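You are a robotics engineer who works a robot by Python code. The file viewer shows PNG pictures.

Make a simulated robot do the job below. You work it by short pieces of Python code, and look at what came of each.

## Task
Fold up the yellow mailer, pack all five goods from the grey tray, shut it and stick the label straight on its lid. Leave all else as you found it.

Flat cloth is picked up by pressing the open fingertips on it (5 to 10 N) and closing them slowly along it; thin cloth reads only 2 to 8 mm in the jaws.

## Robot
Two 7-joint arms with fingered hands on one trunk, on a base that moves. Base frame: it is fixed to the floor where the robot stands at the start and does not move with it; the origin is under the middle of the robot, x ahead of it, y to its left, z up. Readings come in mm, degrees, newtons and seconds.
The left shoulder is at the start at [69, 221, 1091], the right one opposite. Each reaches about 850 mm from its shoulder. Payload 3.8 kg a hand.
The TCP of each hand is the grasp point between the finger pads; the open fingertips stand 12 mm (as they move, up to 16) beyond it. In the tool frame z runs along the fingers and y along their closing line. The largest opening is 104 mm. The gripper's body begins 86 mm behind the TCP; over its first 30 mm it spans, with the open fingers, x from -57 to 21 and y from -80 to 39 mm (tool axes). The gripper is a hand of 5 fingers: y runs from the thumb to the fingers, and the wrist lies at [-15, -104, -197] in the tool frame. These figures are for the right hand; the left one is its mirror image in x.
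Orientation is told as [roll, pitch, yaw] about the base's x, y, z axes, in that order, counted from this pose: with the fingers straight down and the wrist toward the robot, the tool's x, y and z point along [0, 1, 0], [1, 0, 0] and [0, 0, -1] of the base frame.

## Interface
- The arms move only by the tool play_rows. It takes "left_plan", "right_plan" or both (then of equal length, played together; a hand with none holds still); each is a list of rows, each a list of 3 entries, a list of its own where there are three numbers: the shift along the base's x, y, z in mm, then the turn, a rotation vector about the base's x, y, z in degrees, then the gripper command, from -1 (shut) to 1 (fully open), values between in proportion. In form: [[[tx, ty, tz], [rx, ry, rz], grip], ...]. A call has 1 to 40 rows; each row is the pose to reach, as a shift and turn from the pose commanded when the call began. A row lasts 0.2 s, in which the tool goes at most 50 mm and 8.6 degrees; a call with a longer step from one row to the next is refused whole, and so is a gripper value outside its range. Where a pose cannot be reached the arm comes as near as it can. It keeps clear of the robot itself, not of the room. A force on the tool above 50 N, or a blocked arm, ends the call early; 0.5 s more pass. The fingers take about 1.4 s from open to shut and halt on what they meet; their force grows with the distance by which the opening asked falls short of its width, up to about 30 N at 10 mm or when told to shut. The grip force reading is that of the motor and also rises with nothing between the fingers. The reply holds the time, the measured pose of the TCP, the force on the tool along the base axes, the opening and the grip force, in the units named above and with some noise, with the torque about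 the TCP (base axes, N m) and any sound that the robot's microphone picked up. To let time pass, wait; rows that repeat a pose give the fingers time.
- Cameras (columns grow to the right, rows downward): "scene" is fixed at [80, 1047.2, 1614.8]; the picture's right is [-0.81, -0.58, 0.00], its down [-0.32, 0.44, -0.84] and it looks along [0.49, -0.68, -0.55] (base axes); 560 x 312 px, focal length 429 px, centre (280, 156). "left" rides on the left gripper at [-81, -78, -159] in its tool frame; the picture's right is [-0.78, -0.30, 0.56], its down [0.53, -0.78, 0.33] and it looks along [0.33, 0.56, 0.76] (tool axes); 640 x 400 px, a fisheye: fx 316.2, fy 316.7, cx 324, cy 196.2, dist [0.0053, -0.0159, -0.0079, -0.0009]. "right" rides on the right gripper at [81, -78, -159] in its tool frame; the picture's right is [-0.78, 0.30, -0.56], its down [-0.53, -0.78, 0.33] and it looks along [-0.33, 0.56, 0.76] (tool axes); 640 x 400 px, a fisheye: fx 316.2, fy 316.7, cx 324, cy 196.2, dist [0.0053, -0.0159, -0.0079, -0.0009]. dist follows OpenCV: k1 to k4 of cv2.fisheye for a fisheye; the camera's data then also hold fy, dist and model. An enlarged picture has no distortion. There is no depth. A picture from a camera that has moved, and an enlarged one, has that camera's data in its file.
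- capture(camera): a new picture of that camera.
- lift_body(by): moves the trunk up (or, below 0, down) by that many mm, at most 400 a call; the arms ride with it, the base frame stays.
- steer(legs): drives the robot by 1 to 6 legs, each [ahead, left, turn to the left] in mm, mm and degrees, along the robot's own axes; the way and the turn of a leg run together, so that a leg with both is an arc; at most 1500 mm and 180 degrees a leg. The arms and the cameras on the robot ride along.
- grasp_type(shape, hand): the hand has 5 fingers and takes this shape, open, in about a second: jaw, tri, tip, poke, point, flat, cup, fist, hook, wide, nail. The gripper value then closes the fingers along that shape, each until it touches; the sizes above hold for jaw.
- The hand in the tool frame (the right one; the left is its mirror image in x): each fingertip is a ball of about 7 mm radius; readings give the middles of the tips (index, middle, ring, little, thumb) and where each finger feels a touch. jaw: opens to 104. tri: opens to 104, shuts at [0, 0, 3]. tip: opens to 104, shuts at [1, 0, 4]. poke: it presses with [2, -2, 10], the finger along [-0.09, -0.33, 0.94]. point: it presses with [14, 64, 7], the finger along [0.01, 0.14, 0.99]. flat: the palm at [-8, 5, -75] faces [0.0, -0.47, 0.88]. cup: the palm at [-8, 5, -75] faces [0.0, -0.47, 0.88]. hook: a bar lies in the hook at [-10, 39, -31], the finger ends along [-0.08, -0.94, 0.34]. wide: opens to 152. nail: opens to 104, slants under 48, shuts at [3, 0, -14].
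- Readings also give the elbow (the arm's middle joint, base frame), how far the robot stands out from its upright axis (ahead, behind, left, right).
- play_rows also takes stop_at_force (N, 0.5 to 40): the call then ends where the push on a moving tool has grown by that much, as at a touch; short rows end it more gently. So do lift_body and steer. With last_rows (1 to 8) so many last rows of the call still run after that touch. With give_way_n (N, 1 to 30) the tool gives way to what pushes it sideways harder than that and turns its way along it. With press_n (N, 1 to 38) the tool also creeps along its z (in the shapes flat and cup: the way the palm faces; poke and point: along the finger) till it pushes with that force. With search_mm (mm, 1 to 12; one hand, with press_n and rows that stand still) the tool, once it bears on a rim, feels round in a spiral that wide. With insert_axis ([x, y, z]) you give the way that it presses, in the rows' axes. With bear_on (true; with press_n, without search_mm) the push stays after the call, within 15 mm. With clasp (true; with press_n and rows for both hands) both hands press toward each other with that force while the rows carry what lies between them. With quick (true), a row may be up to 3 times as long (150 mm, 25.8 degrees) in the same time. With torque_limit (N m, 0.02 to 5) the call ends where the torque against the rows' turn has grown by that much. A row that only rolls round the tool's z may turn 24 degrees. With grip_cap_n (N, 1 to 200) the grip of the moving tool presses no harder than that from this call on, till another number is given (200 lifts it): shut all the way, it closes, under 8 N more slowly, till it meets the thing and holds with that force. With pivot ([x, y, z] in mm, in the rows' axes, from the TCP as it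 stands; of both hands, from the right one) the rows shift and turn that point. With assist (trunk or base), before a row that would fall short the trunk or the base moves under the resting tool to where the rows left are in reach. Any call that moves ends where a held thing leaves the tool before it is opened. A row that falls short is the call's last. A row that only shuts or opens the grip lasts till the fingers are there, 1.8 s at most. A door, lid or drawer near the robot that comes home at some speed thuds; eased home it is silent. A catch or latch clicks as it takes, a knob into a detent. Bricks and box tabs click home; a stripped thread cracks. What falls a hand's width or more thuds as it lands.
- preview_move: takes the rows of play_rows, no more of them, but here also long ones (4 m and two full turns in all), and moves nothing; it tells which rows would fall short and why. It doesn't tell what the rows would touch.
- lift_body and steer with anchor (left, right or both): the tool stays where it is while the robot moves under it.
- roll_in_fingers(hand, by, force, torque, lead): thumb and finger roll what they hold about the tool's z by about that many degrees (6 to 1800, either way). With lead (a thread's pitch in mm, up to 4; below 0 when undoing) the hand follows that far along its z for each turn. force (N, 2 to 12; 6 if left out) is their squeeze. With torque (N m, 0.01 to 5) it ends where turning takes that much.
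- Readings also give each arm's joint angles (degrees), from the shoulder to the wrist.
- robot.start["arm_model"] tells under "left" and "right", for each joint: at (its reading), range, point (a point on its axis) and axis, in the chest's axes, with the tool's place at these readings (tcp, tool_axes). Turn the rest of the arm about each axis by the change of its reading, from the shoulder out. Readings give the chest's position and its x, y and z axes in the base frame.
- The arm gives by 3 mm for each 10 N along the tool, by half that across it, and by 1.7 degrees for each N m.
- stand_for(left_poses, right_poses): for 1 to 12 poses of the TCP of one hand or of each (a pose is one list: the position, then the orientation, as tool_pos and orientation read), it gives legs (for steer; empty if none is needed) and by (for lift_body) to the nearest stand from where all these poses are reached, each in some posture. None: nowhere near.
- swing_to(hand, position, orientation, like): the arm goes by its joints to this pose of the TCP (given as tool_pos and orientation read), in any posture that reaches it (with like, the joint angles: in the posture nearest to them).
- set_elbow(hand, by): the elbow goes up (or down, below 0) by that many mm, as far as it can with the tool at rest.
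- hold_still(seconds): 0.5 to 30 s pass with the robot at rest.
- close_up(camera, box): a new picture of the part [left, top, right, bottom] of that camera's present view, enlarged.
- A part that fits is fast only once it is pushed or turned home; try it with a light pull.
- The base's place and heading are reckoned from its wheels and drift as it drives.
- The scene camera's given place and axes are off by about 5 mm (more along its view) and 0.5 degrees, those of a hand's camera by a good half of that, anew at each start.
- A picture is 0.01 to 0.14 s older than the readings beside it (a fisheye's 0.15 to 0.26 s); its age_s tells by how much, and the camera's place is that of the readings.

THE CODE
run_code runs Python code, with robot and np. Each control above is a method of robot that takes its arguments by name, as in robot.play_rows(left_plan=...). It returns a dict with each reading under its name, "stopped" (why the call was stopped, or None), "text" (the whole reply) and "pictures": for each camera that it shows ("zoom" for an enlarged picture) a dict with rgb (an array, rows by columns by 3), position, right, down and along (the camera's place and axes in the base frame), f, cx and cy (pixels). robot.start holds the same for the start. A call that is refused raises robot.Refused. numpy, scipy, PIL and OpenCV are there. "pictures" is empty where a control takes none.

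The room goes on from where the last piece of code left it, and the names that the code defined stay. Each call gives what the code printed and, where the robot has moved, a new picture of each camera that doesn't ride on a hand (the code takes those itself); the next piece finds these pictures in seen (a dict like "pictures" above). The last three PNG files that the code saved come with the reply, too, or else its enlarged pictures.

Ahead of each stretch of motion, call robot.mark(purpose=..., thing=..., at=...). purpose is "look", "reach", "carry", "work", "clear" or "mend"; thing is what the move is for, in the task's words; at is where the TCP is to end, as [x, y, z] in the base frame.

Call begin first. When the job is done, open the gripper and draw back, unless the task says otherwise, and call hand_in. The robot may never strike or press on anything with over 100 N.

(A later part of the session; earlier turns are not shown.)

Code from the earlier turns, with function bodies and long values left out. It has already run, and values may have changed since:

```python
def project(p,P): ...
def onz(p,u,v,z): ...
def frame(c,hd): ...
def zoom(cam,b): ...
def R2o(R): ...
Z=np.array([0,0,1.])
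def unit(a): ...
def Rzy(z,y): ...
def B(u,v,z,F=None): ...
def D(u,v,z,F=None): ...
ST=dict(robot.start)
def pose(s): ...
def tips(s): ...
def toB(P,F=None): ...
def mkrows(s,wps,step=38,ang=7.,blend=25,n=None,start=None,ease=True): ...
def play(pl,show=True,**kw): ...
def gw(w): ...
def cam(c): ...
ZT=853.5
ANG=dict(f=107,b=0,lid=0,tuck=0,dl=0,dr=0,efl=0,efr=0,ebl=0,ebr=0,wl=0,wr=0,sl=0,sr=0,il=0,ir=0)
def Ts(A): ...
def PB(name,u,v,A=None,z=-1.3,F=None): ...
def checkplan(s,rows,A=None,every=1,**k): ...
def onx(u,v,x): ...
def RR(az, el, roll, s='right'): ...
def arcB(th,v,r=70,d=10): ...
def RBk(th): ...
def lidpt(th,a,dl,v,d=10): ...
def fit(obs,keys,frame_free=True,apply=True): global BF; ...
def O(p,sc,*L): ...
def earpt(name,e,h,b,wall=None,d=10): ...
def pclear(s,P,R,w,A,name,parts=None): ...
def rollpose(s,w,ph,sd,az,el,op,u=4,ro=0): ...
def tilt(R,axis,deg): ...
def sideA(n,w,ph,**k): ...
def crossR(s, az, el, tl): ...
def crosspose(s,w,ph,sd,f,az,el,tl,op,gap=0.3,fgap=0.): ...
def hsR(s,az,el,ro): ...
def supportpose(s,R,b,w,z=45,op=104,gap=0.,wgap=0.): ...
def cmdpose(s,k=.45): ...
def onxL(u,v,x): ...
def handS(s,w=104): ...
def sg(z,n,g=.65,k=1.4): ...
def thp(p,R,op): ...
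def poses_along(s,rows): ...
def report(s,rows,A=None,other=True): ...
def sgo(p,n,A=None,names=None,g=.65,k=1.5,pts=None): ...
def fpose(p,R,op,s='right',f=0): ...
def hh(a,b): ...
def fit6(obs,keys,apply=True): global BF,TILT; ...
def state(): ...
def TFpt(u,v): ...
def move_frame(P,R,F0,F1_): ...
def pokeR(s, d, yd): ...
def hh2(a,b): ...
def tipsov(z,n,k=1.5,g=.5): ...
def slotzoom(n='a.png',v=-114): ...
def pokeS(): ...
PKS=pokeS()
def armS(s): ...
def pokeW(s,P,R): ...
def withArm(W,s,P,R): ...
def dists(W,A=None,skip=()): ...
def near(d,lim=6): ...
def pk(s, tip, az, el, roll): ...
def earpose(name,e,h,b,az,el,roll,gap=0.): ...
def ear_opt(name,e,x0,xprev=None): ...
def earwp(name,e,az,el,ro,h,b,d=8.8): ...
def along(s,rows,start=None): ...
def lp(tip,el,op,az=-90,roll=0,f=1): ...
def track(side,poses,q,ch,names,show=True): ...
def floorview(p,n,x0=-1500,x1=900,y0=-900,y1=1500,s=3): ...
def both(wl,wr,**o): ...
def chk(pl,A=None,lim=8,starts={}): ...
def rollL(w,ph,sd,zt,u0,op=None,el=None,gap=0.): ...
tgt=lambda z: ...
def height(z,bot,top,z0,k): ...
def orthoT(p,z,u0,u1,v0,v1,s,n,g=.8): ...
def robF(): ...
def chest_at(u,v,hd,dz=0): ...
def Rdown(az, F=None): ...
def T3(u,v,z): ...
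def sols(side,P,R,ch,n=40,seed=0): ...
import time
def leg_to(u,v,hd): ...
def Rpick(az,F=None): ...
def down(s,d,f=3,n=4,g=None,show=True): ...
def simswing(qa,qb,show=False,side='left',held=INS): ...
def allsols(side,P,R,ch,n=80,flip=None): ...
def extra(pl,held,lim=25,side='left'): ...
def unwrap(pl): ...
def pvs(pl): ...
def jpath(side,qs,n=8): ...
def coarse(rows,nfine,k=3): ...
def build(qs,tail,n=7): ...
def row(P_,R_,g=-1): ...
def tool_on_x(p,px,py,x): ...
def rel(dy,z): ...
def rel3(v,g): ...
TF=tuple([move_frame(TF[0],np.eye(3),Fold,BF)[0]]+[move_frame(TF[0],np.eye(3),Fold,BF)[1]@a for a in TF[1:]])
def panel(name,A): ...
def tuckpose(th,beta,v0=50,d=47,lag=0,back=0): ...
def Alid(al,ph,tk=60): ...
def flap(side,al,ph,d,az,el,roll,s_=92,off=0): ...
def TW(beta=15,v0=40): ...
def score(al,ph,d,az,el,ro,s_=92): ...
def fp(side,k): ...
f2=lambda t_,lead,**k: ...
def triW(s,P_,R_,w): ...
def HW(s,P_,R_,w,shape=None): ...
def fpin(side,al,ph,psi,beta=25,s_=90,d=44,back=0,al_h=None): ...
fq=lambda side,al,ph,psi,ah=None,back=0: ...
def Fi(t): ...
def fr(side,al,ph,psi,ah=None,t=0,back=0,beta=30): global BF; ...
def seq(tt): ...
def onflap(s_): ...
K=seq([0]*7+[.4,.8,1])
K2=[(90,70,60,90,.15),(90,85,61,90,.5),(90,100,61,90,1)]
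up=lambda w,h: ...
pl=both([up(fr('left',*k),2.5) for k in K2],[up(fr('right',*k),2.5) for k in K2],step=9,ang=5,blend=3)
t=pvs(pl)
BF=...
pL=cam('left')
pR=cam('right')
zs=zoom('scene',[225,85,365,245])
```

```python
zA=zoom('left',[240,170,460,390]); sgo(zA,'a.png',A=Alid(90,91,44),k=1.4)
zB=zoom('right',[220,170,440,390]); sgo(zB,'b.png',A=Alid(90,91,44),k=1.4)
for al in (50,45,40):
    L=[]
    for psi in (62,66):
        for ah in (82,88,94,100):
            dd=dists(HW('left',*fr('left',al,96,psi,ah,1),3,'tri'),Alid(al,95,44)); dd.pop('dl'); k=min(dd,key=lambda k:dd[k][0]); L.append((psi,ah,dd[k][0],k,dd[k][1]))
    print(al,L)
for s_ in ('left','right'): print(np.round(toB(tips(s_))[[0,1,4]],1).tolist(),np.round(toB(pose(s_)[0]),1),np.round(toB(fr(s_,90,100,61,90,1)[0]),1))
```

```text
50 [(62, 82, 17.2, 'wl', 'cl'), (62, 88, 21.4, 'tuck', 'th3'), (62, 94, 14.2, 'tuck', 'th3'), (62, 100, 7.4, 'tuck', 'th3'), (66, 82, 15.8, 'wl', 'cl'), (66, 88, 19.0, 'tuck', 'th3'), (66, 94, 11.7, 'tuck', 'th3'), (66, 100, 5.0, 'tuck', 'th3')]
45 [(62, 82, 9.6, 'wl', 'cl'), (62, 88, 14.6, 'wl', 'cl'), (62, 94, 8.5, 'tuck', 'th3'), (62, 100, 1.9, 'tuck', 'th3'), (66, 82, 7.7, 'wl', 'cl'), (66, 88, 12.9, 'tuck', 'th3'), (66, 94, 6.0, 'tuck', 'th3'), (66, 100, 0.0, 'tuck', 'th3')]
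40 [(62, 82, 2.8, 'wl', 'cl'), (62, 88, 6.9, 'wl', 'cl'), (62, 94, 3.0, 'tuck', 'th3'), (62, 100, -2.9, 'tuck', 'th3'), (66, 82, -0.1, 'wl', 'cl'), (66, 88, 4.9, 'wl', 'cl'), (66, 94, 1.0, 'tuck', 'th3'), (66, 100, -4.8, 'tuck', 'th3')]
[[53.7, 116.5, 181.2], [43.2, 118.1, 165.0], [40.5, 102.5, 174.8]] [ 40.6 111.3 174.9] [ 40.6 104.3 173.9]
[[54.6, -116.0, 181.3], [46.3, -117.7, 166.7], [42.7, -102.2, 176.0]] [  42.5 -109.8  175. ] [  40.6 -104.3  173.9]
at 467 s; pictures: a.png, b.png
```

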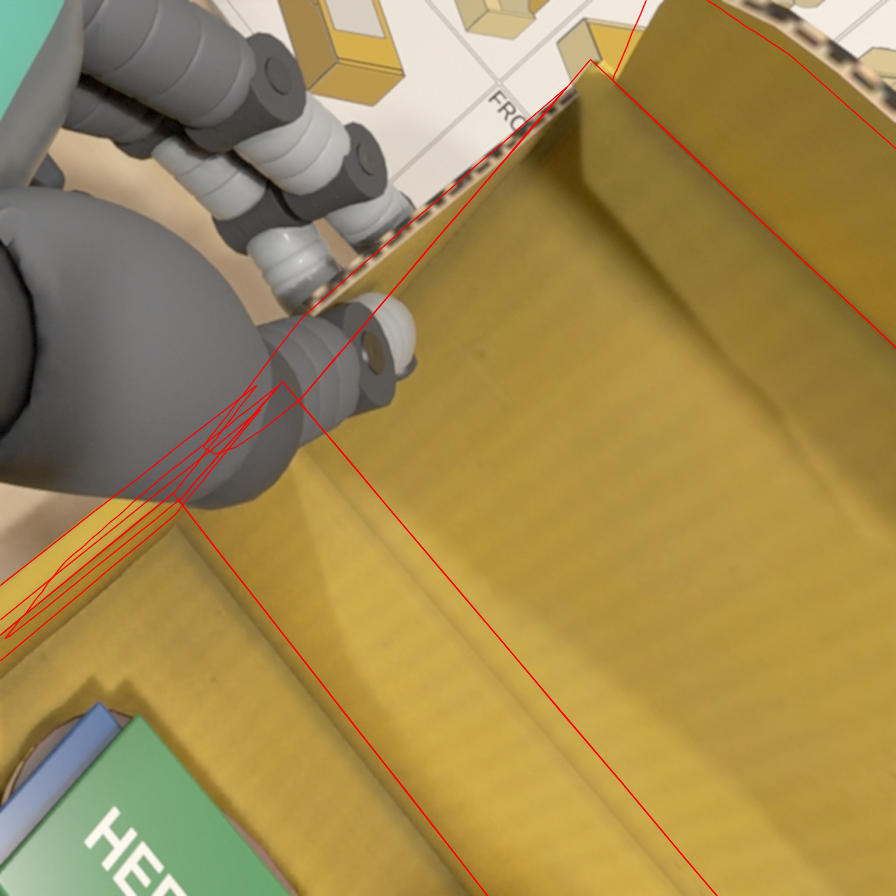

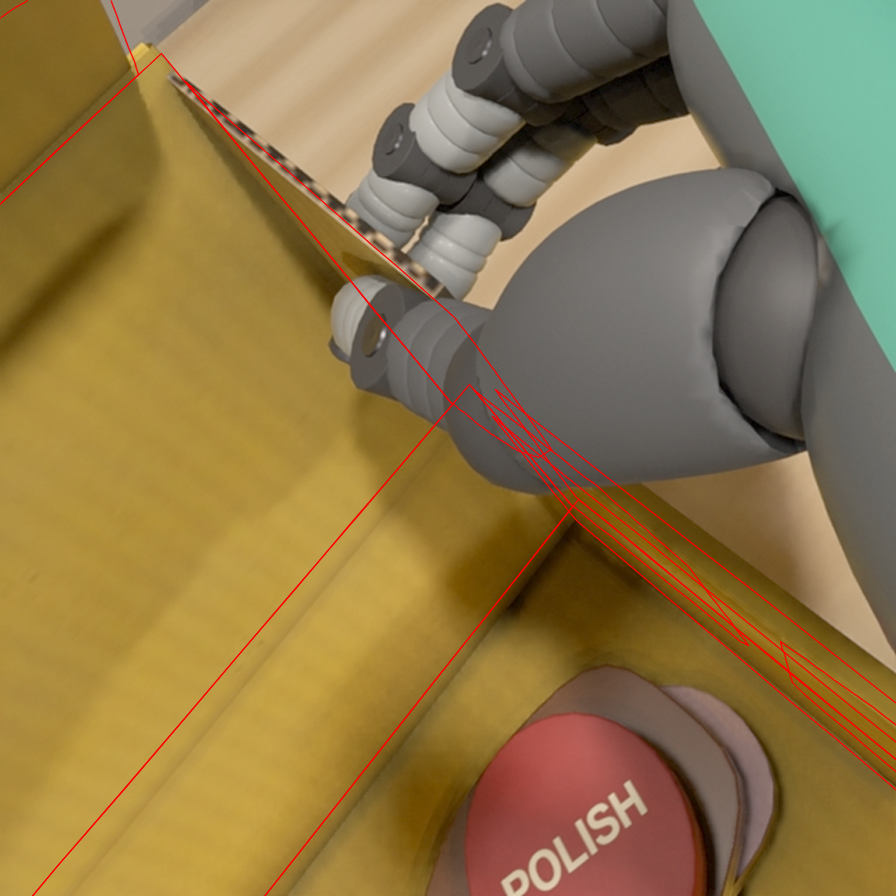

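```python
a=onz(zA,176/1.4,522/1.4,ZT); b=onz(zB,570/1.4,524/1.4,ZT); print(toB(a),toB(b))
CMD={s_:up(fr(s_,*K2[-1]),2.5) for s_ in ('left','right')}
du=(toB(a)[0]+toB(b)[0])/2-73.5; print(du)
BF=frame((BF[0]+np.clip(du,-8,3)*BF[1])[:2],12.5)
fq=lambda side,al,ph,psi,ah=None,back=0: fpin(side,al,ph,psi,30,s_=99,d=41,back=back,al_h=ah)
print([np.round(toB(CMD['left'][0]),1),np.round(toB(fq('left',92,98,66,90)[0]),1)])
def both2(wl,wr,hold=0,**o):
    N=max(len(mkrows('left',wl,start=CMD['left'],**o)),len(mkrows('right',wr,start=CMD['right'],**o)))
    pl={s_+'_plan':mkrows(s_,w,start=CMD[s_],n=N,**o) for s_,w in (('left',wl),('right',wr))}
    for k in pl: pl[k]+=[pl[k][-1]]*hold
    return pl
K3=[(87,99,66,90),(78,99,67,89),(69,99,67,89),(60,99,67,88)]
pl=both2([fq('left',*k) for k in K3],[fq('right',*k) for k in K3],hold=2,step=9,ang=4,blend=2)
t=pvs(pl); print(len(pl['left_plan']),t)
if t.startswith('every'):
    robot.mark(purpose='work',thing="mailer's lid",at=np.round(fq('left',43,98,65,88)[0]).tolist())
    play(pl,grip_cap_n=9,stop_at_force=20)
    if not ST['stopped']: CMD={s_:fq(s_,*K3[-1]) for s_ in ('left','right')}
time.sleep(.3); A_=Alid(60,95,44)
zA=zoom('left',[240,170,460,390]); sgo(zA,'a.png',A=A_,k=1.2); zB=zoom('right',[220,170,440,390]); sgo(zB,'b.png',A=A_,k=1.2)
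zs=zoom('scene',[225,115,345,235]); sg(zs,'c.png',g=.9,k=1.6)
```

```text
[ 68.8 112.5   0. ] [  71.  -112.3    0. ]
-3.5999999999999943
[array([ 44.2, 104.3, 176.4]), array([ 43.7, 105.5, 175.2])]
10 every row is in reach
t 470.4 stopped: None | left joints allow a turn about the tool's z of: [140.0, -40.0] / right joints allow a turn about the tool's z of: [50.0, -160.0]
  L [571.7, 340.7, 994.0] [-62.0, -1.0, 80.2] F [-4.1, 6.0, 5.7] w 0.5 g 9.0 elb [ 246.  569. 1056.] q [89, 43, -84, 126, 13, -103, 162]
     left_mean force [-4.44, 6.12, 6.81]
     left_touch [[-10.2, 5.5, 6.9], [4.4, 4.0, 11.0], None, None, [1.9, -12.3, -22.7]]
  R [618.2, 134.8, 995.0] [61.9, -0.6, -55.1] F [-0.2, -7.3, 4.5] w 3.3 g 9.3 elb [ 401. -208. 1110.] q [104, 43, -98, 125, 21, -97, 171]
     right_mean force [1.41, -6.6, 3.72]
     right_touch [[11.8, 7.6, 6.3], [-7.3, 5.1, 11.1], None, None, [-1.0, -10.8, -21.7]]
at 470 s; pictures: scene, a.png, b.png, c.png
```

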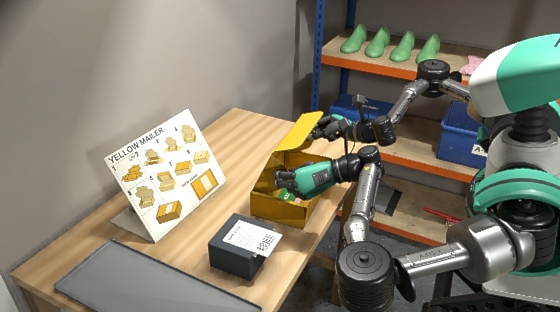

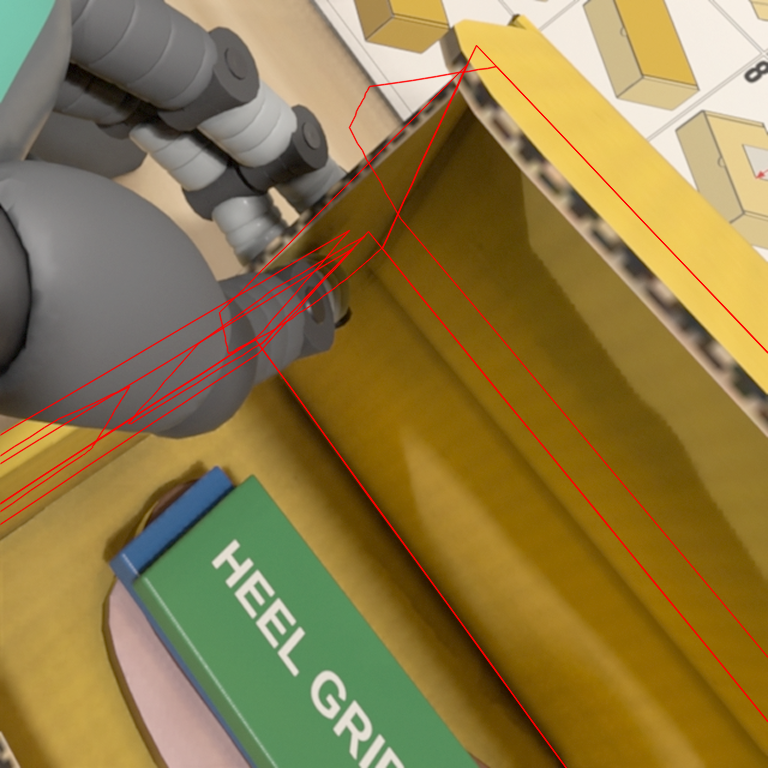

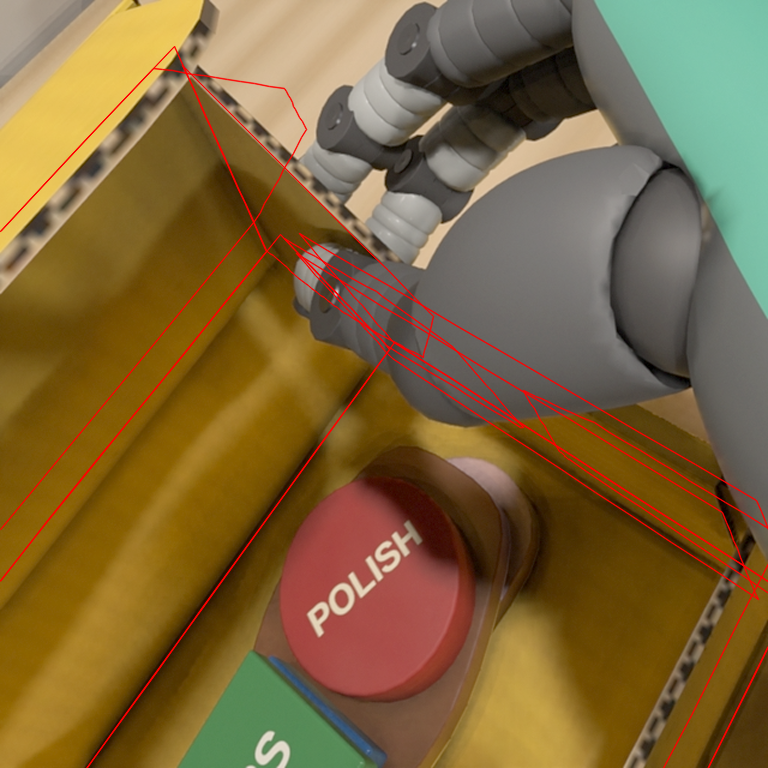

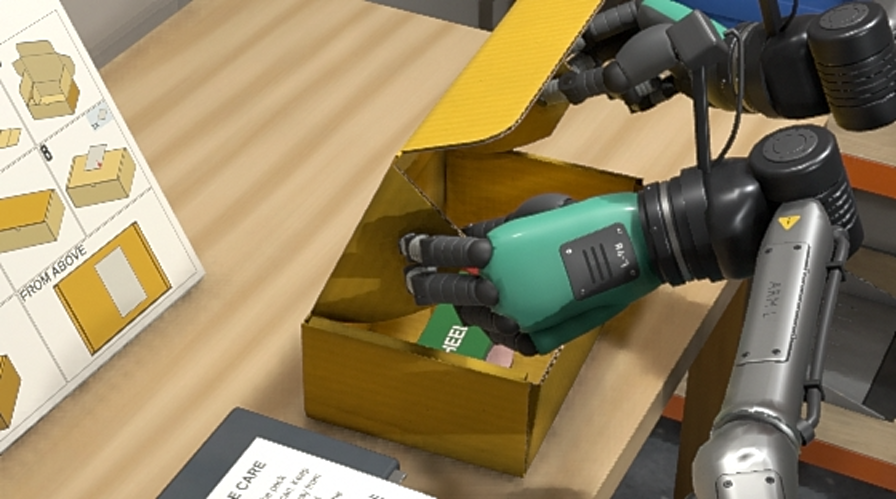

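```python
zs=zoom('scene',[258,170,298,210]); sg(zs,'a.png',g=.7,k=1.5)
pL=cam('left'); pR=cam('right')
c=project(pL,B(50,-112,76))[0]; print(c); z1_=zoom('left',[int(c[0]-45),int(min(c[1]-45,310)),int(c[0]+45),int(min(c[1]+45,400))]); sg(z1_,'b.png',g=.55,k=1.3)
c=project(pR,B(50,112,76))[0]; print(c); z2_=zoom('right',[int(c[0]-45),int(min(c[1]-45,310)),int(c[0]+45),int(min(c[1]+45,400))]); sg(z2_,'c.png',g=.55,k=1.3)
print(ST['left_wrist_torque'],ST['right_wrist_torque'])
```

```text
[481.98163906 439.56240902]
[168.02621846 439.15305783]
[0.12, -0.2, 0.3] [-0.02, -0.21, -0.29]
at 470 s; pictures: a.png, b.png, c.png
```

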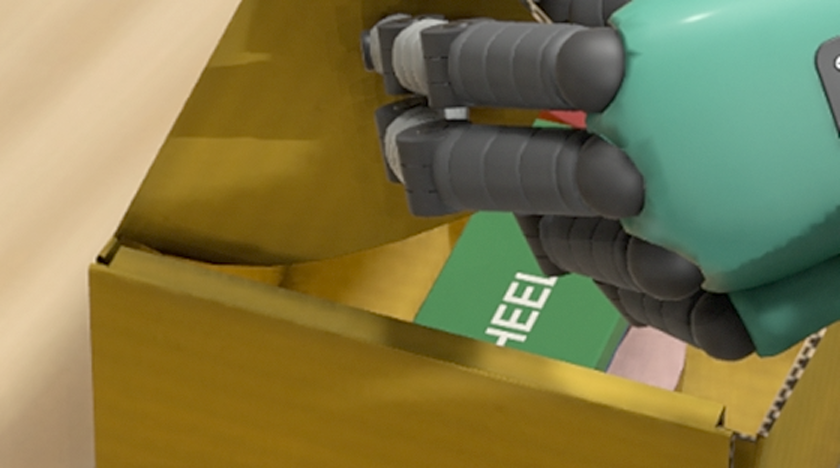

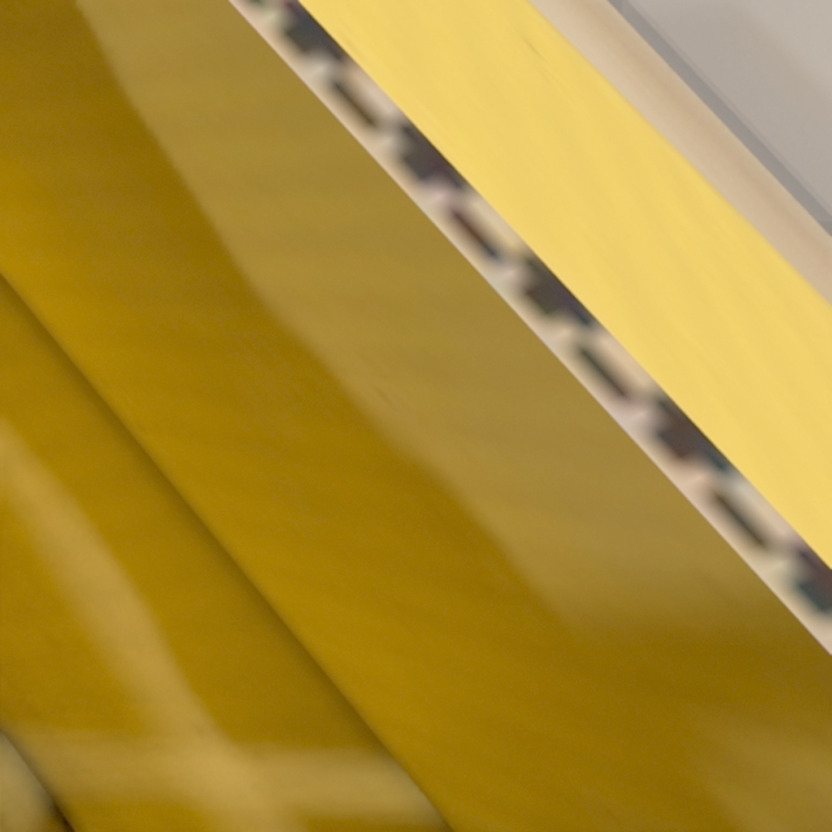

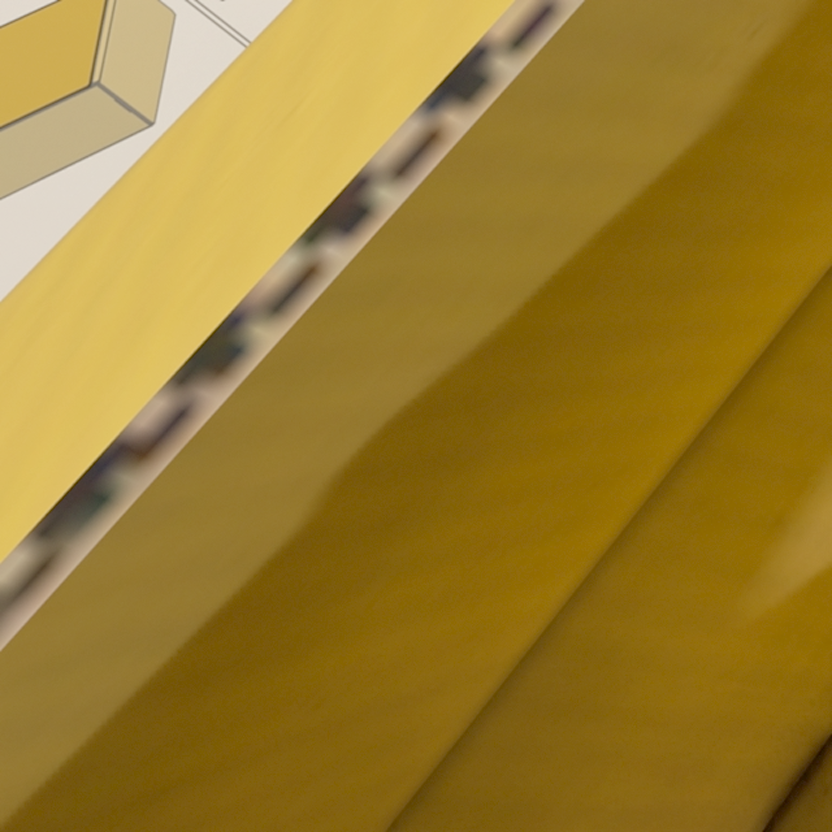

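```python
K4=[(54,98,66,88),(48,97,65,88),(42.5,96,64,88)]
pl=both2([fq('left',*k) for k in K4],[fq('right',*k) for k in K4],hold=2,step=8,ang=4,blend=2)
t=pvs(pl); print(len(pl['left_plan']),t)
if t.startswith('every'):
    play(pl,grip_cap_n=6,stop_at_force=12)
    if not ST['stopped']: CMD={s_:fq(s_,*K4[-1]) for s_ in ('left','right')}
print(ST['left_wrist_torque'],ST['right_wrist_torque'])
time.sleep(.3); A_=Alid(44,94,44)
pL=cam('left'); pR=cam('right'); sgo(pL,'a.png',A=A_); sgo(pR,'b.png',A=A_)
zs=zoom('scene',[235,125,345,235]); sg(zs,'c.png',g=.8,k=1.6)
```

```text
8 every row is in reach
t 472.4 stopped: None | left joints allow a turn about the tool's z of: [130.0, -50.0] / right joints allow a turn about the tool's z of: [60.0, -160.0]
  L [555.6, 339.8, 964.7] [-62.3, -1.0, 77.3] F [-2.4, 5.2, 4.6] w 1.8 g 5.4 elb [ 223.  576. 1019.] q [78, 45, -80, 130, 4, -100, 160]
     left_mean force [-1.97, 4.63, 4.28]
     left_touch [[-11.9, 6.3, 7.3], [5.1, 2.1, 11.6], None, None, [1.1, -12.8, -22.4]]
  R [602.4, 129.8, 965.2] [61.9, -1.2, -52.2] F [0.6, -4.9, 2.2] w 0.6 g 6.6 elb [ 391. -226. 1062.] q [90, 46, -91, 129, 11, -96, 166]
     right_mean force [0.64, -4.44, 2.96]
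     right_touch [[9.0, 6.3, 5.7], [-2.8, 5.2, 12.4], None, None, [-1.0, -11.9, -21.3]]
[0.1, -0.17, 0.29] [-0.03, -0.14, -0.28]
at 472 s; pictures: scene, a.png, b.png, c.png
```

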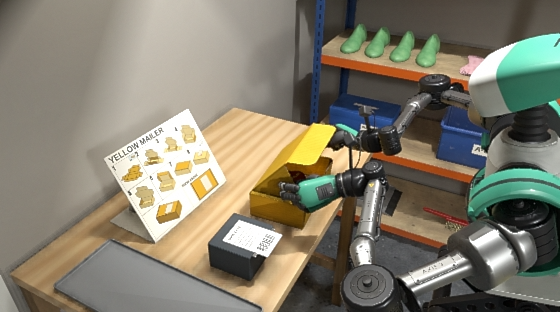

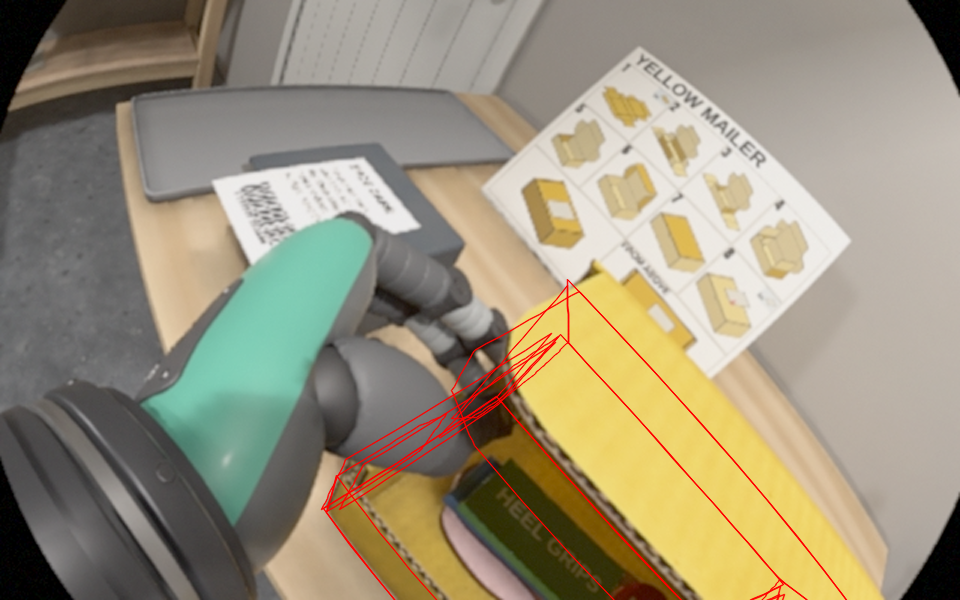

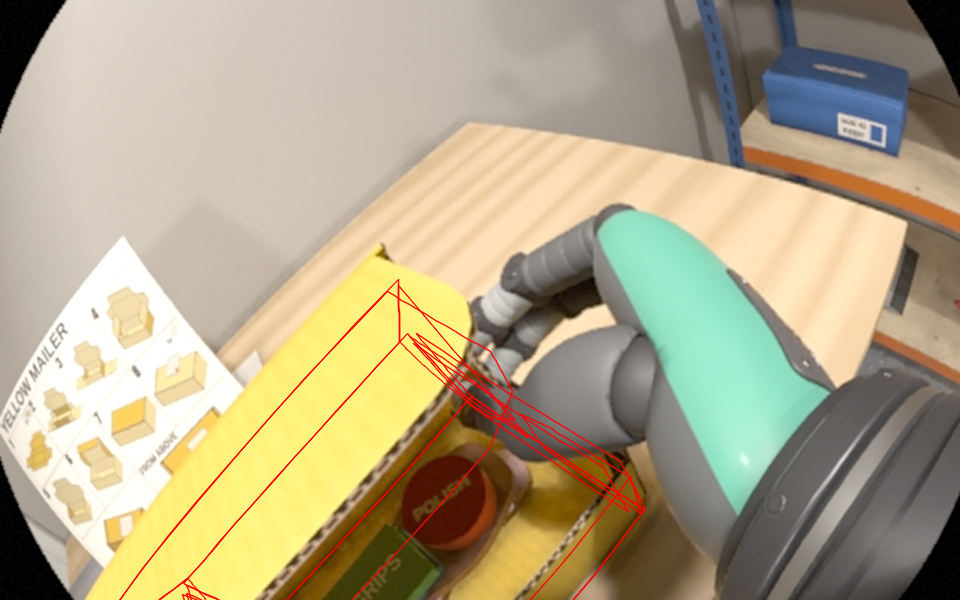

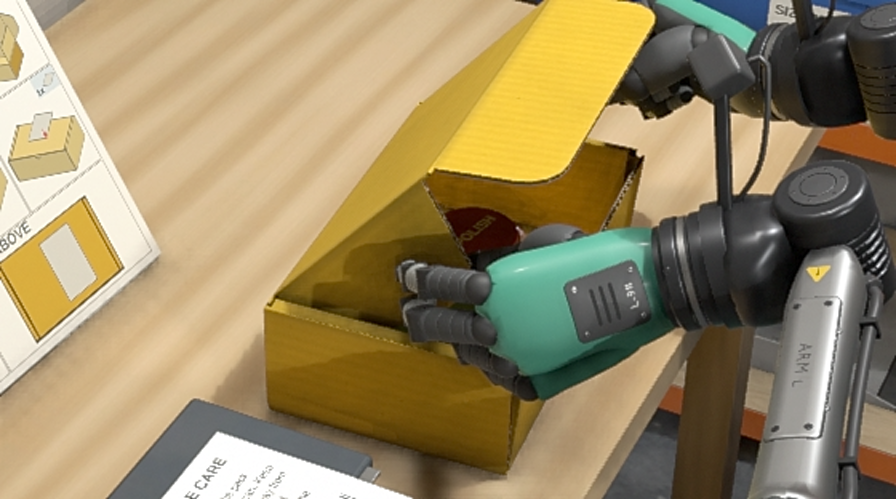

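```python
zA=zoom('left',[200,150,480,400]); sg(zA,'a.png',g=.8,k=1.5); zB=zoom('right',[170,150,450,400]); sg(zB,'b.png',g=.8,k=1.5)
zs2=zoom('scene',[235,125,345,235]); sgo(zs2,'c.png',A=Alid(48,92,44),g=.8,k=1.6,names=['lid','tuck','wl','f','b','dl'])
```

```text
at 472 s; pictures: a.png, b.png, c.png
```

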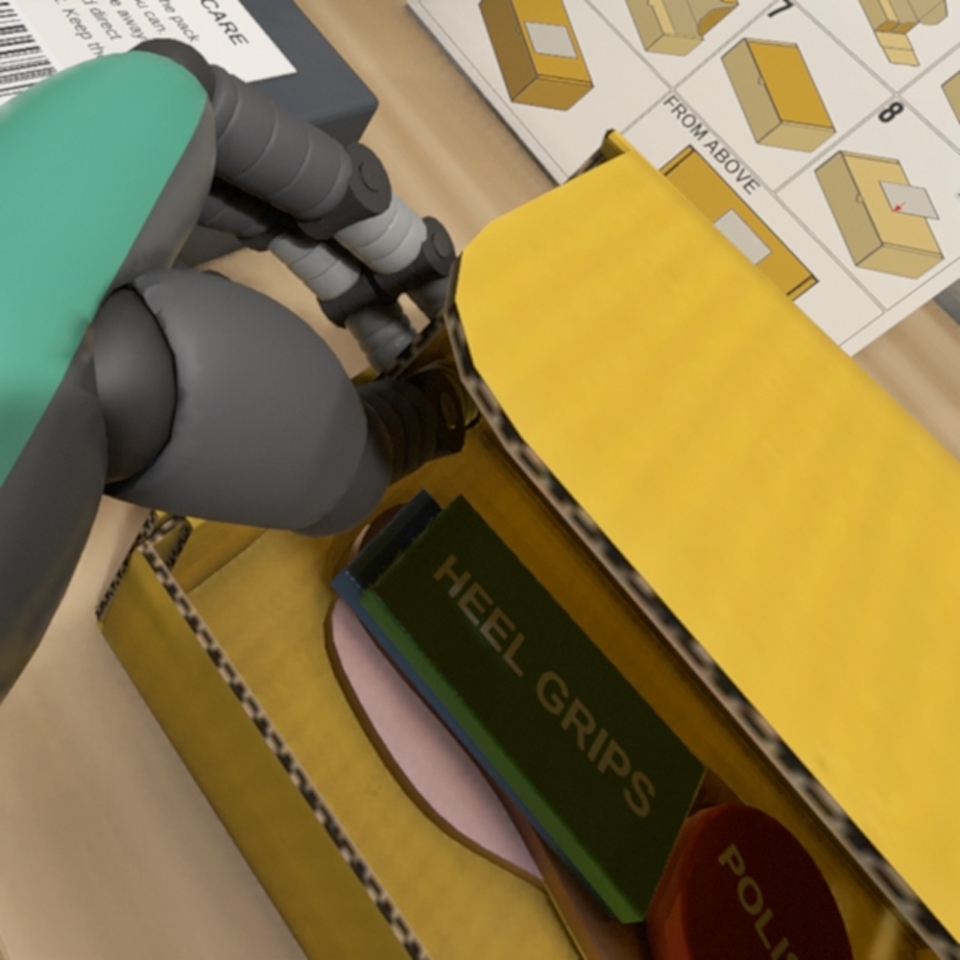

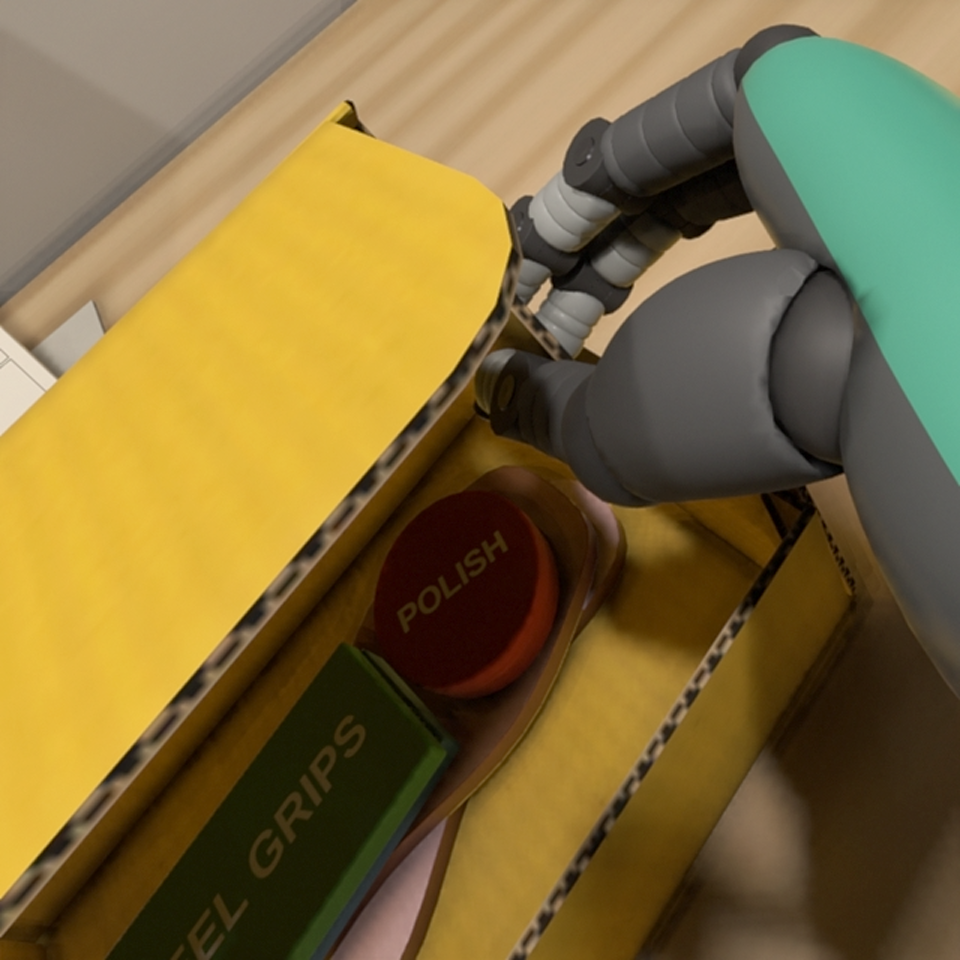

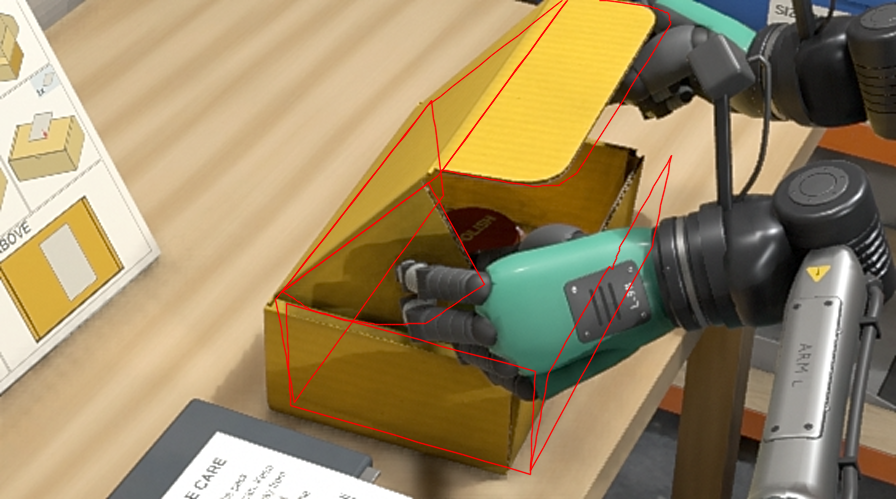

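```python
ANG.update(Alid(48,92,44)); ANG['b']=85; ANG['lid']=47
obs=O(zA,1.5,('lid',294,110,610,131,-2.6),('tuck',345,104.5,497,219,-2.6),('tuck',358,99,461,254,-2.6),('tuck',363,86,472,367,-2.6),('f',-149,117,144,543,-1.3),('base',-75,121,98,617,-2.5),('base',-75,121,155,513,76))
obs+=O(zB,1.5,('lid',294,-110,349,101,-2.6),('tuck',345,-104.5,476,178,-2.6),('tuck',358,-99,506,208,-2.6),('tuck',363,-86,497,304,-2.6),('f',-149,-117,812,512,-1.3),('base',-75,-121,856,594,-2.5))
fit(obs,['f','lid','tuck']); print('alpha',180-ANG['b']-ANG['lid'])
sgo(zA,'a.png',k=1.2,names=['lid','tuck','f','dl','wl']); sgo(zB,'b.png',k=1.2,names=['lid','tuck','f','dr','wr'])
print(onflap('left'),onflap('right'),toB(BF[0],TF))
print(near(dists(HW('left',*pose('left'),2)),15),near(dists(HW('right',*pose('right'),2)),15))
```

```text
frame [601.7 236.3  12.9] {'f': np.float64(85.4), 'lid': np.float64(47.4), 'tuck': np.float64(37.5)} res mm [1.9 0.2 3.2 7.1 1.4 3.5 1.6 2.4 0.7 2.7 6.6 1.6 2.8]
alpha 47.64584552151429
[[93.5, 35.6, -4.0], [84.4, 51.2, -2.9], [120.2, 62.1, -1.8]] [[95.0, -39.5, 1.6], [85.0, -48.8, 2.2], [120.3, -62.1, 5.4]] [ 132.5  401.7 -853.5]
{'dl': (-3.6, 'th0'), 'wl': (10.8, 'cl'), 'il': (13.9, 'cl')} {'f': (11.6, 'cl'), 'dr': (-8.8, 'i0'), 'efr': (13.0, 'cl'), 'wr': (8.5, 'cl'), 'ir': (11.1, 'cl')}
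at 472 s; pictures: a.png, b.png
```

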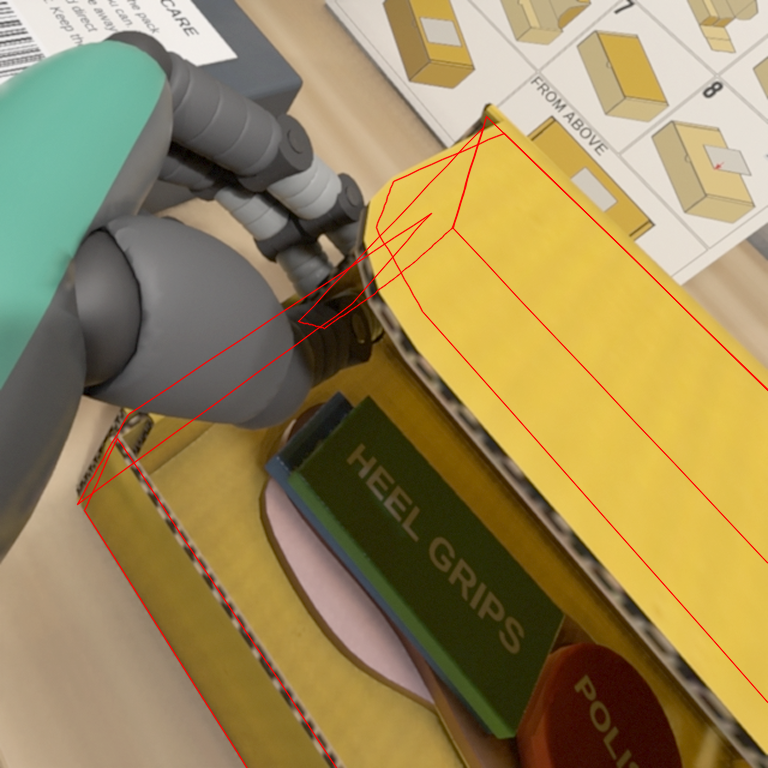

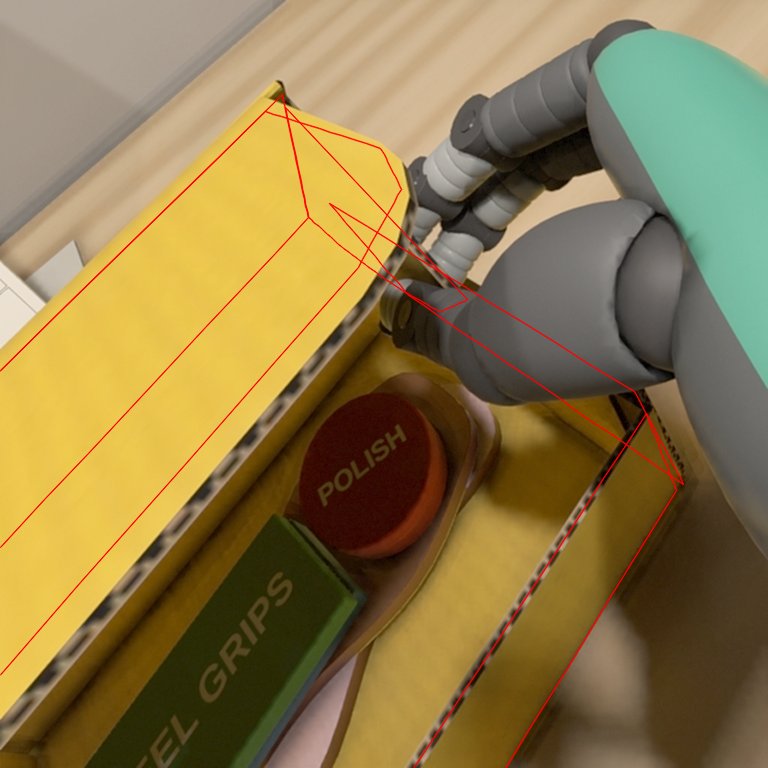

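```python
def touchpose(side,name,fu,v,A,R_,gap=0,w=0):
    # hand (tri, shut) just touching the outer face of a panel, TCP over flat coords (fu,v)
    n=panel(name,A)[2]; C=PB(name,fu,v,A,z=-2.6)
    X,r_,N=triW(side,np.zeros(3),R_,w); k=[i for i,nm in enumerate(N) if nm in ('i0','m0','th0')]
    return C-n*(np.max(X[k]@n+r_[k])+1.0+gap),R_
AL=lambda al,tk: Alid(al,90,tk)
top=lambda al,gap=0,s_=88,v=10,lean=8: touchpose('left','lid',149.5+s_,v,AL(al,38),tilt(Rdown(-75,BF),BF[2],lean),gap)
tk=lambda al,th,d,el,gap=0,az=25,ro=80: touchpose('right','tuck',294+d,-5,AL(al,th),RR(az,el,ro,'right'),gap)
print(np.round(toB(top(47)[0])),R2o(top(47)[1]),np.round(top(47)[1][:,2],2))
TK=[(45,38,56,-62,14),(45,38,56,-62,0),(45,52,53,-60,0),(45,66,48,-56,0),(44,80,43,-52,0),(43,95,37,-48,0),(36,96,35,-46,0),(29,96,33,-45,0),(22,95,31,-45,0)]
for k in TK:
    Wr=HW('right',*tk(*k),0); Wl=HW('left',*top(k[0]),0)
    print(k,np.round(toB(tk(*k)[0])),near(dists(Wr,AL(k[0],k[1])),12),near(dists(Wl,AL(k[0],k[1])),12),hh2(Wl,Wr))
PL,RL=pose('left'); PR,RRt=pose('right')
wl=[(PL+D(-6,1,0),RL,gw(26)),(PL+D(-52,6,2),RL),(PL+D(-58,62,22),RL,gw(14)),(B(0,150,205),tilt(top(47)[1],BF[1],-25),-1),top(47,gap=25),top(47,gap=3)]
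wr=[(PR+D(-6,-1,0),RRt,gw(26)),(PR+D(-52,-6,2),RRt),(PR+D(-66,-62,22),RRt,gw(14)),(B(-105,-150,215),tk(*TK[0])[1],-1),tk(*TK[0])]
for s_,w in (('left',wl),('right',wr)):
    rows=mkrows(s_,w,step=30,ang=8,blend=10)
    print(s_,len(rows))
    for i,a in enumerate(along(s_,rows)):
        o=near(dists(HW(s_,*a)),7)
        if o: print('  ',i,round(a[2]),o)
    P0,R0=pose(s_); more=[row(*top(a_)) for a_ in (43,22,0)] if s_=='left' else [row(*tk(*k)) for k in TK]
    print('  ',pvs({s_+'_plan':rows+more}))
```

```text
[ 32.  10. 148.] [ -7.73076001   2.06427773 -62.22609212] [-0.14 -0.03 -0.99]
(45, 38, 56, -62, 14) [-73.  -5. 214.] {} {'lid': (1.0, 'i0')} (51.8, 'cam20', 'cam')
(45, 38, 56, -62, 0) [-74.  -5. 200.] {'tuck': (1.0, 'm0')} {'lid': (1.0, 'i0')} (45.8, 'cam20', 'cam')
(45, 52, 53, -60, 0) [-76.  -5. 187.] {'tuck': (1.0, 'm0')} {'lid': (1.0, 'i0')} (46.4, 'cam20', 'cam')
(45, 66, 48, -56, 0) [-72.  -5. 175.] {'tuck': (1.0, 'm0')} {'lid': (1.0, 'i0')} (50.2, 'cam20', 'cam')
(44, 80, 43, -52, 0) [-68.  -5. 162.] {'tuck': (1.0, 'm0')} {'lid': (1.0, 'i0')} (53.2, 'cam', 'cam')
(43, 95, 37, -48, 0) [-60.  -5. 153.] {'tuck': (1.0, 'i0')} {'lid': (1.0, 'i0')} (54.9, 'cam', 'cam')
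(36, 96, 35, -46, 0) [-68.  -5. 137.] {'tuck': (1.0, 'i0')} {'lid': (1.0, 'i0')} (58.5, 'i0', 'i0')
(29, 96, 33, -45, 0) [-75.  -5. 120.] {'lid': (11.9, 'i2'), 'tuck': (1.0, 'i0')} {'lid': (1.0, 'i0')} (57.4, 'i0', 'i0')
(22, 95, 31, -45, 0) [-80.  -5. 103.] {'f': (11.9, 'm0'), 'lid': (9.3, 'i2'), 'tuck': (1.0, 'i0')} {'lid': (1.0, 'i0')} (56.8, 'i0', 'i0')
left 28
   0 8 {'dl': (-1.4, 'th0')}
   1 23 {'dl': (4.4, 'th0')}
   27 0 {'lid': (3.0, 'i0')}
   left hand would fall short: row 5, 6, 7, 8, 9, 10, 11, 12 (row 5: joint 4 at its end (1 is at the shoulder); short by 11.0 mm and 0.0 degrees; another
right 15
   0 8 {'dr': (-5.9, 'i0')}
   1 23 {'dr': (2.1, 'i0')}
   12 0 {'tuck': (5.3, 'm0')}
   13 0 {'tuck': (6.0, 'm0')}
   14 0 {'tuck': (6.5, 'm0')}
   right hand would fall short: row 5, 6, 7 (row 5: joint 4 at its end (1 is at the shoulder); short by 9.0 mm and 0.0 degrees; another posture of the ar
at 472 s; pictures: scene
```

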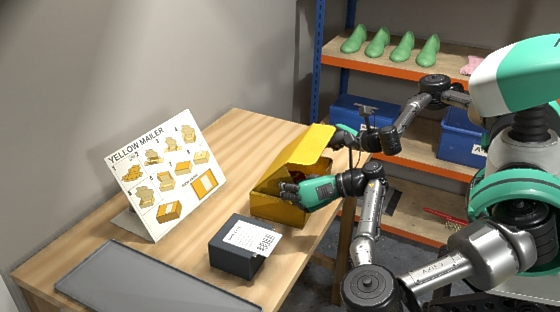

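```python
def astride(side,al,th,sf=112,dt=42,gf=0,gt=0,v=0,yaw=0):
    A=AL(al,th); Fp=PB('lid',149.5+sf,v,A,z=-2.6-7.5-gf); Tp=PB('tuck',294+dt,v,A,z=-2.6-8.3-gt)
    y=unit(Fp-Tp); w=np.linalg.norm(Fp-Tp)-14; z_=np.cross(BF[2],y); z_*=-np.sign(z_[2]); R_=Rzy(z_,y)
    R_=tilt(R_,y,yaw)
    return (Fp+Tp)/2-R_[:,2]*3.3,R_,gw(w)
AS=[(47,38,112,46,12,14),(46,38,112,46,0,6),(45,40,112,46,0,0),(44,55,112,45,0,0),(43,70,112,43,0,0),(42,84,112,41,0,0),(40,96,112,39,0,0),(33,97,112,37,0,0),(27,97,112,36,0,0),(22,96,112,35,0,0)]
for k in AS:
    a=astride('right',*k,yaw=10); print(k[:2],np.round(toB(a[0])),np.round(R2o(a[1])),round((a[2]+1)*52),near(dists(HW('right',a[0],a[1],(a[2]+1)*52),AL(*k[:2]),skip=[('lid','i0'),('lid','m0'),('tuck','th0')]),12))
def exitpath(s_,a1=42,yw=12):
    sg_=1 if s_=='left' else -1; P_,R_=pose(s_)
    return [(P_+D(-4,sg_*1,0),R_,gw(26)),(P_+D(-a1,sg_*5,1),tilt(R_,Z,-sg_*3)),(P_+D(-a1-3,sg_*34,6),tilt(tilt(R_,BF[2],4),Z,-sg_*yw)),(P_+D(-a1+4,sg_*72,24),tilt(tilt(R_,BF[2],16),Z,-sg_*(yw+14)))]
a0=astride('right',*AS[0],yaw=10)
wr=exitpath('right')+[(B(-22,-150,215),tilt(tilt(a0[1],BF[2],-35),Z,-15),gw(55)),(a0[0]+Z*22-45*BF[2],tilt(a0[1],BF[2],-8),a0[2]),a0]
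rows=mkrows('right',wr,step=30,ang=8,blend=10); print(len(rows))
for i,a in enumerate(along('right',rows)):
    Wr=HW('right',*a); o=near(dists(Wr),7); h=hh2(HW('left',*pose('left'),2),Wr)
    if o or h[0]<30: print('  ',i,round(a[2]),o,h)
P0,R0=pose('right'); print(pvs({'right_plan':rows+[row(*astride('right',*k,yaw=10)) for k in AS]}))
rl=mkrows('left',exitpath('left'),step=30,ang=8,blend=10); print(pvs({'left_plan':rl}),[near(dists(HW('left',*a)),7) for a in along('left',rl)])
```

```text
(47, 38) [-18.  -1. 192.] [10. 27. 13.] 75 {}
(46, 38) [-25.  -1. 182.] [10. 28. 13.] 68 {'lid': (5.8, 'm1'), 'tuck': (11.4, 'th1')}
(45, 40) [-28.  -1. 177.] [10. 22. 13.] 66 {'lid': (5.9, 'm1'), 'tuck': (5.5, 'th1')}
(44, 55) [-30.  -1. 169.] [10. 13. 13.] 63 {'lid': (6.1, 'm1'), 'tuck': (5.5, 'th1')}
(43, 70) [-31.  -1. 162.] [10.  4. 13.] 59 {'lid': (3.3, 'cr'), 'tuck': (3.3, 'cr')}
(42, 84) [-30.  -1. 156.] [10. -4. 13.] 53 {'lid': (-0.5, 'cr'), 'tuck': (-0.5, 'cr')}
(40, 96) [-30.  -1. 149.] [ 10. -12.  13.] 48 {'lid': (-3.2, 'cr'), 'tuck': (-3.2, 'cr')}
(33, 97) [-38.  -1. 136.] [ 10. -18.  13.] 46 {'lid': (-2.7, 'cr'), 'tuck': (-2.7, 'cr')}
(27, 97) [-43.  -1. 123.] [ 10. -24.  13.] 45 {'lid': (-2.2, 'cr'), 'tuck': (-2.2, 'cr')}
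(22, 96) [-47.  -1. 113.] [ 10. -27.  13.] 45 {'lid': (-1.5, 'cr'), 'tuck': (-1.5, 'cr')}
19
   0 7 {'dr': (-6.1, 'i0')} (87.1, 'wr0', 'wr0')
   1 22 {'dr': (1.4, 'i0')} (88.5, 'wr0', 'wr0')
   2 26 {'dr': (6.1, 'i0')} (101.7, 'wr0', 'wr0')
every row is in reach
every row is in reach [{'dl': (-1.8, 'th0')}, {'dl': (3.6, 'th0')}, {}, {}, {}, {}, {}, {}]
at 472 s; pictures: scene
```

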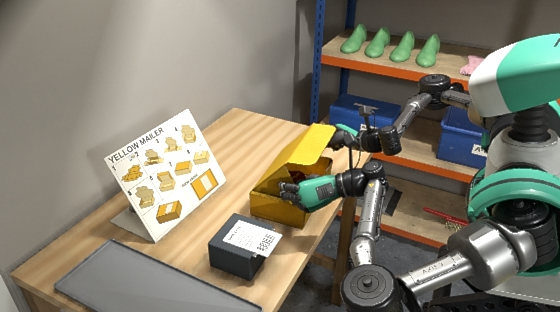

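```python
for yaw,sf in ((0,112),(-4,116),(0,121),(-4,121)):
    print(yaw,sf,[near(dists(HW('right',*(lambda a:(a[0],a[1],(a[2]+1)*52))(astride('right',al,th,sf,dt,yaw=yaw))),AL(al,th),skip=[('lid','i0'),('lid','m0'),('tuck','th0')]),9) for al,th,dt in ((43,70,41),(40,96,38),(22,96,35))])
zt=zoom('left',[200,150,480,400]); c=project(cam('scene'),pose('left')[0])[0]
print([ (n,np.round(x).tolist()) for n,x in zip(PKS[1],PKS[0]) if n=='r'])
```

```text
0 112 [{'lid': (6.2, 'i1'), 'tuck': (5.5, 'th1')}, {'lid': (2.5, 'cr'), 'tuck': (2.5, 'cr')}, {'lid': (3.7, 'cr'), 'tuck': (3.7, 'cr')}]
-4 116 [{'lid': (5.9, 'i1'), 'tuck': (5.5, 'th1')}, {'lid': (5.5, 'i1'), 'tuck': (5.2, 'th1')}, {'lid': (5.7, 'i1'), 'tuck': (5.2, 'th1')}]
0 121 [{'lid': (6.2, 'i1'), 'tuck': (5.5, 'th1')}, {'lid': (5.7, 'i1'), 'tuck': (5.3, 'th1')}, {'lid': (5.9, 'i1'), 'tuck': (5.3, 'th1')}]
-4 121 [{'lid': (5.8, 'i1'), 'tuck': (5.5, 'th1')}, {'lid': (5.4, 'i1'), 'tuck': (5.3, 'th1')}, {'lid': (5.6, 'i1'), 'tuck': (5.3, 'th1')}]
[('r', [-28.0, 30.0, -74.0, 11.0]), ('r', [-28.0, 28.0, -62.0, 11.0]), ('r', [-28.0, 26.0, -50.0, 10.0]), ('r', [-28.0, 23.0, -39.0, 10.0]), ('r', [-28.0, 21.0, -27.0, 10.0]), ('r', [-28.0, 21.0, -27.0, 10.0]), ('r', [-28.0, 13.0, -28.0, 10.0]), ('r', [-28.0, 4.0, -30.0, 9.0]), ('r', [-28.0, -4.0, -31.0, 9.0]), ('r', [-28.0, -4.0, -31.0, 9.0]), ('r', [-26.0, -6.0, -43.0, 8.0]), ('r', [-25.0, -9.0, -55.0, 8.0])]
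at 472 s; pictures: 930_zoom.png
```

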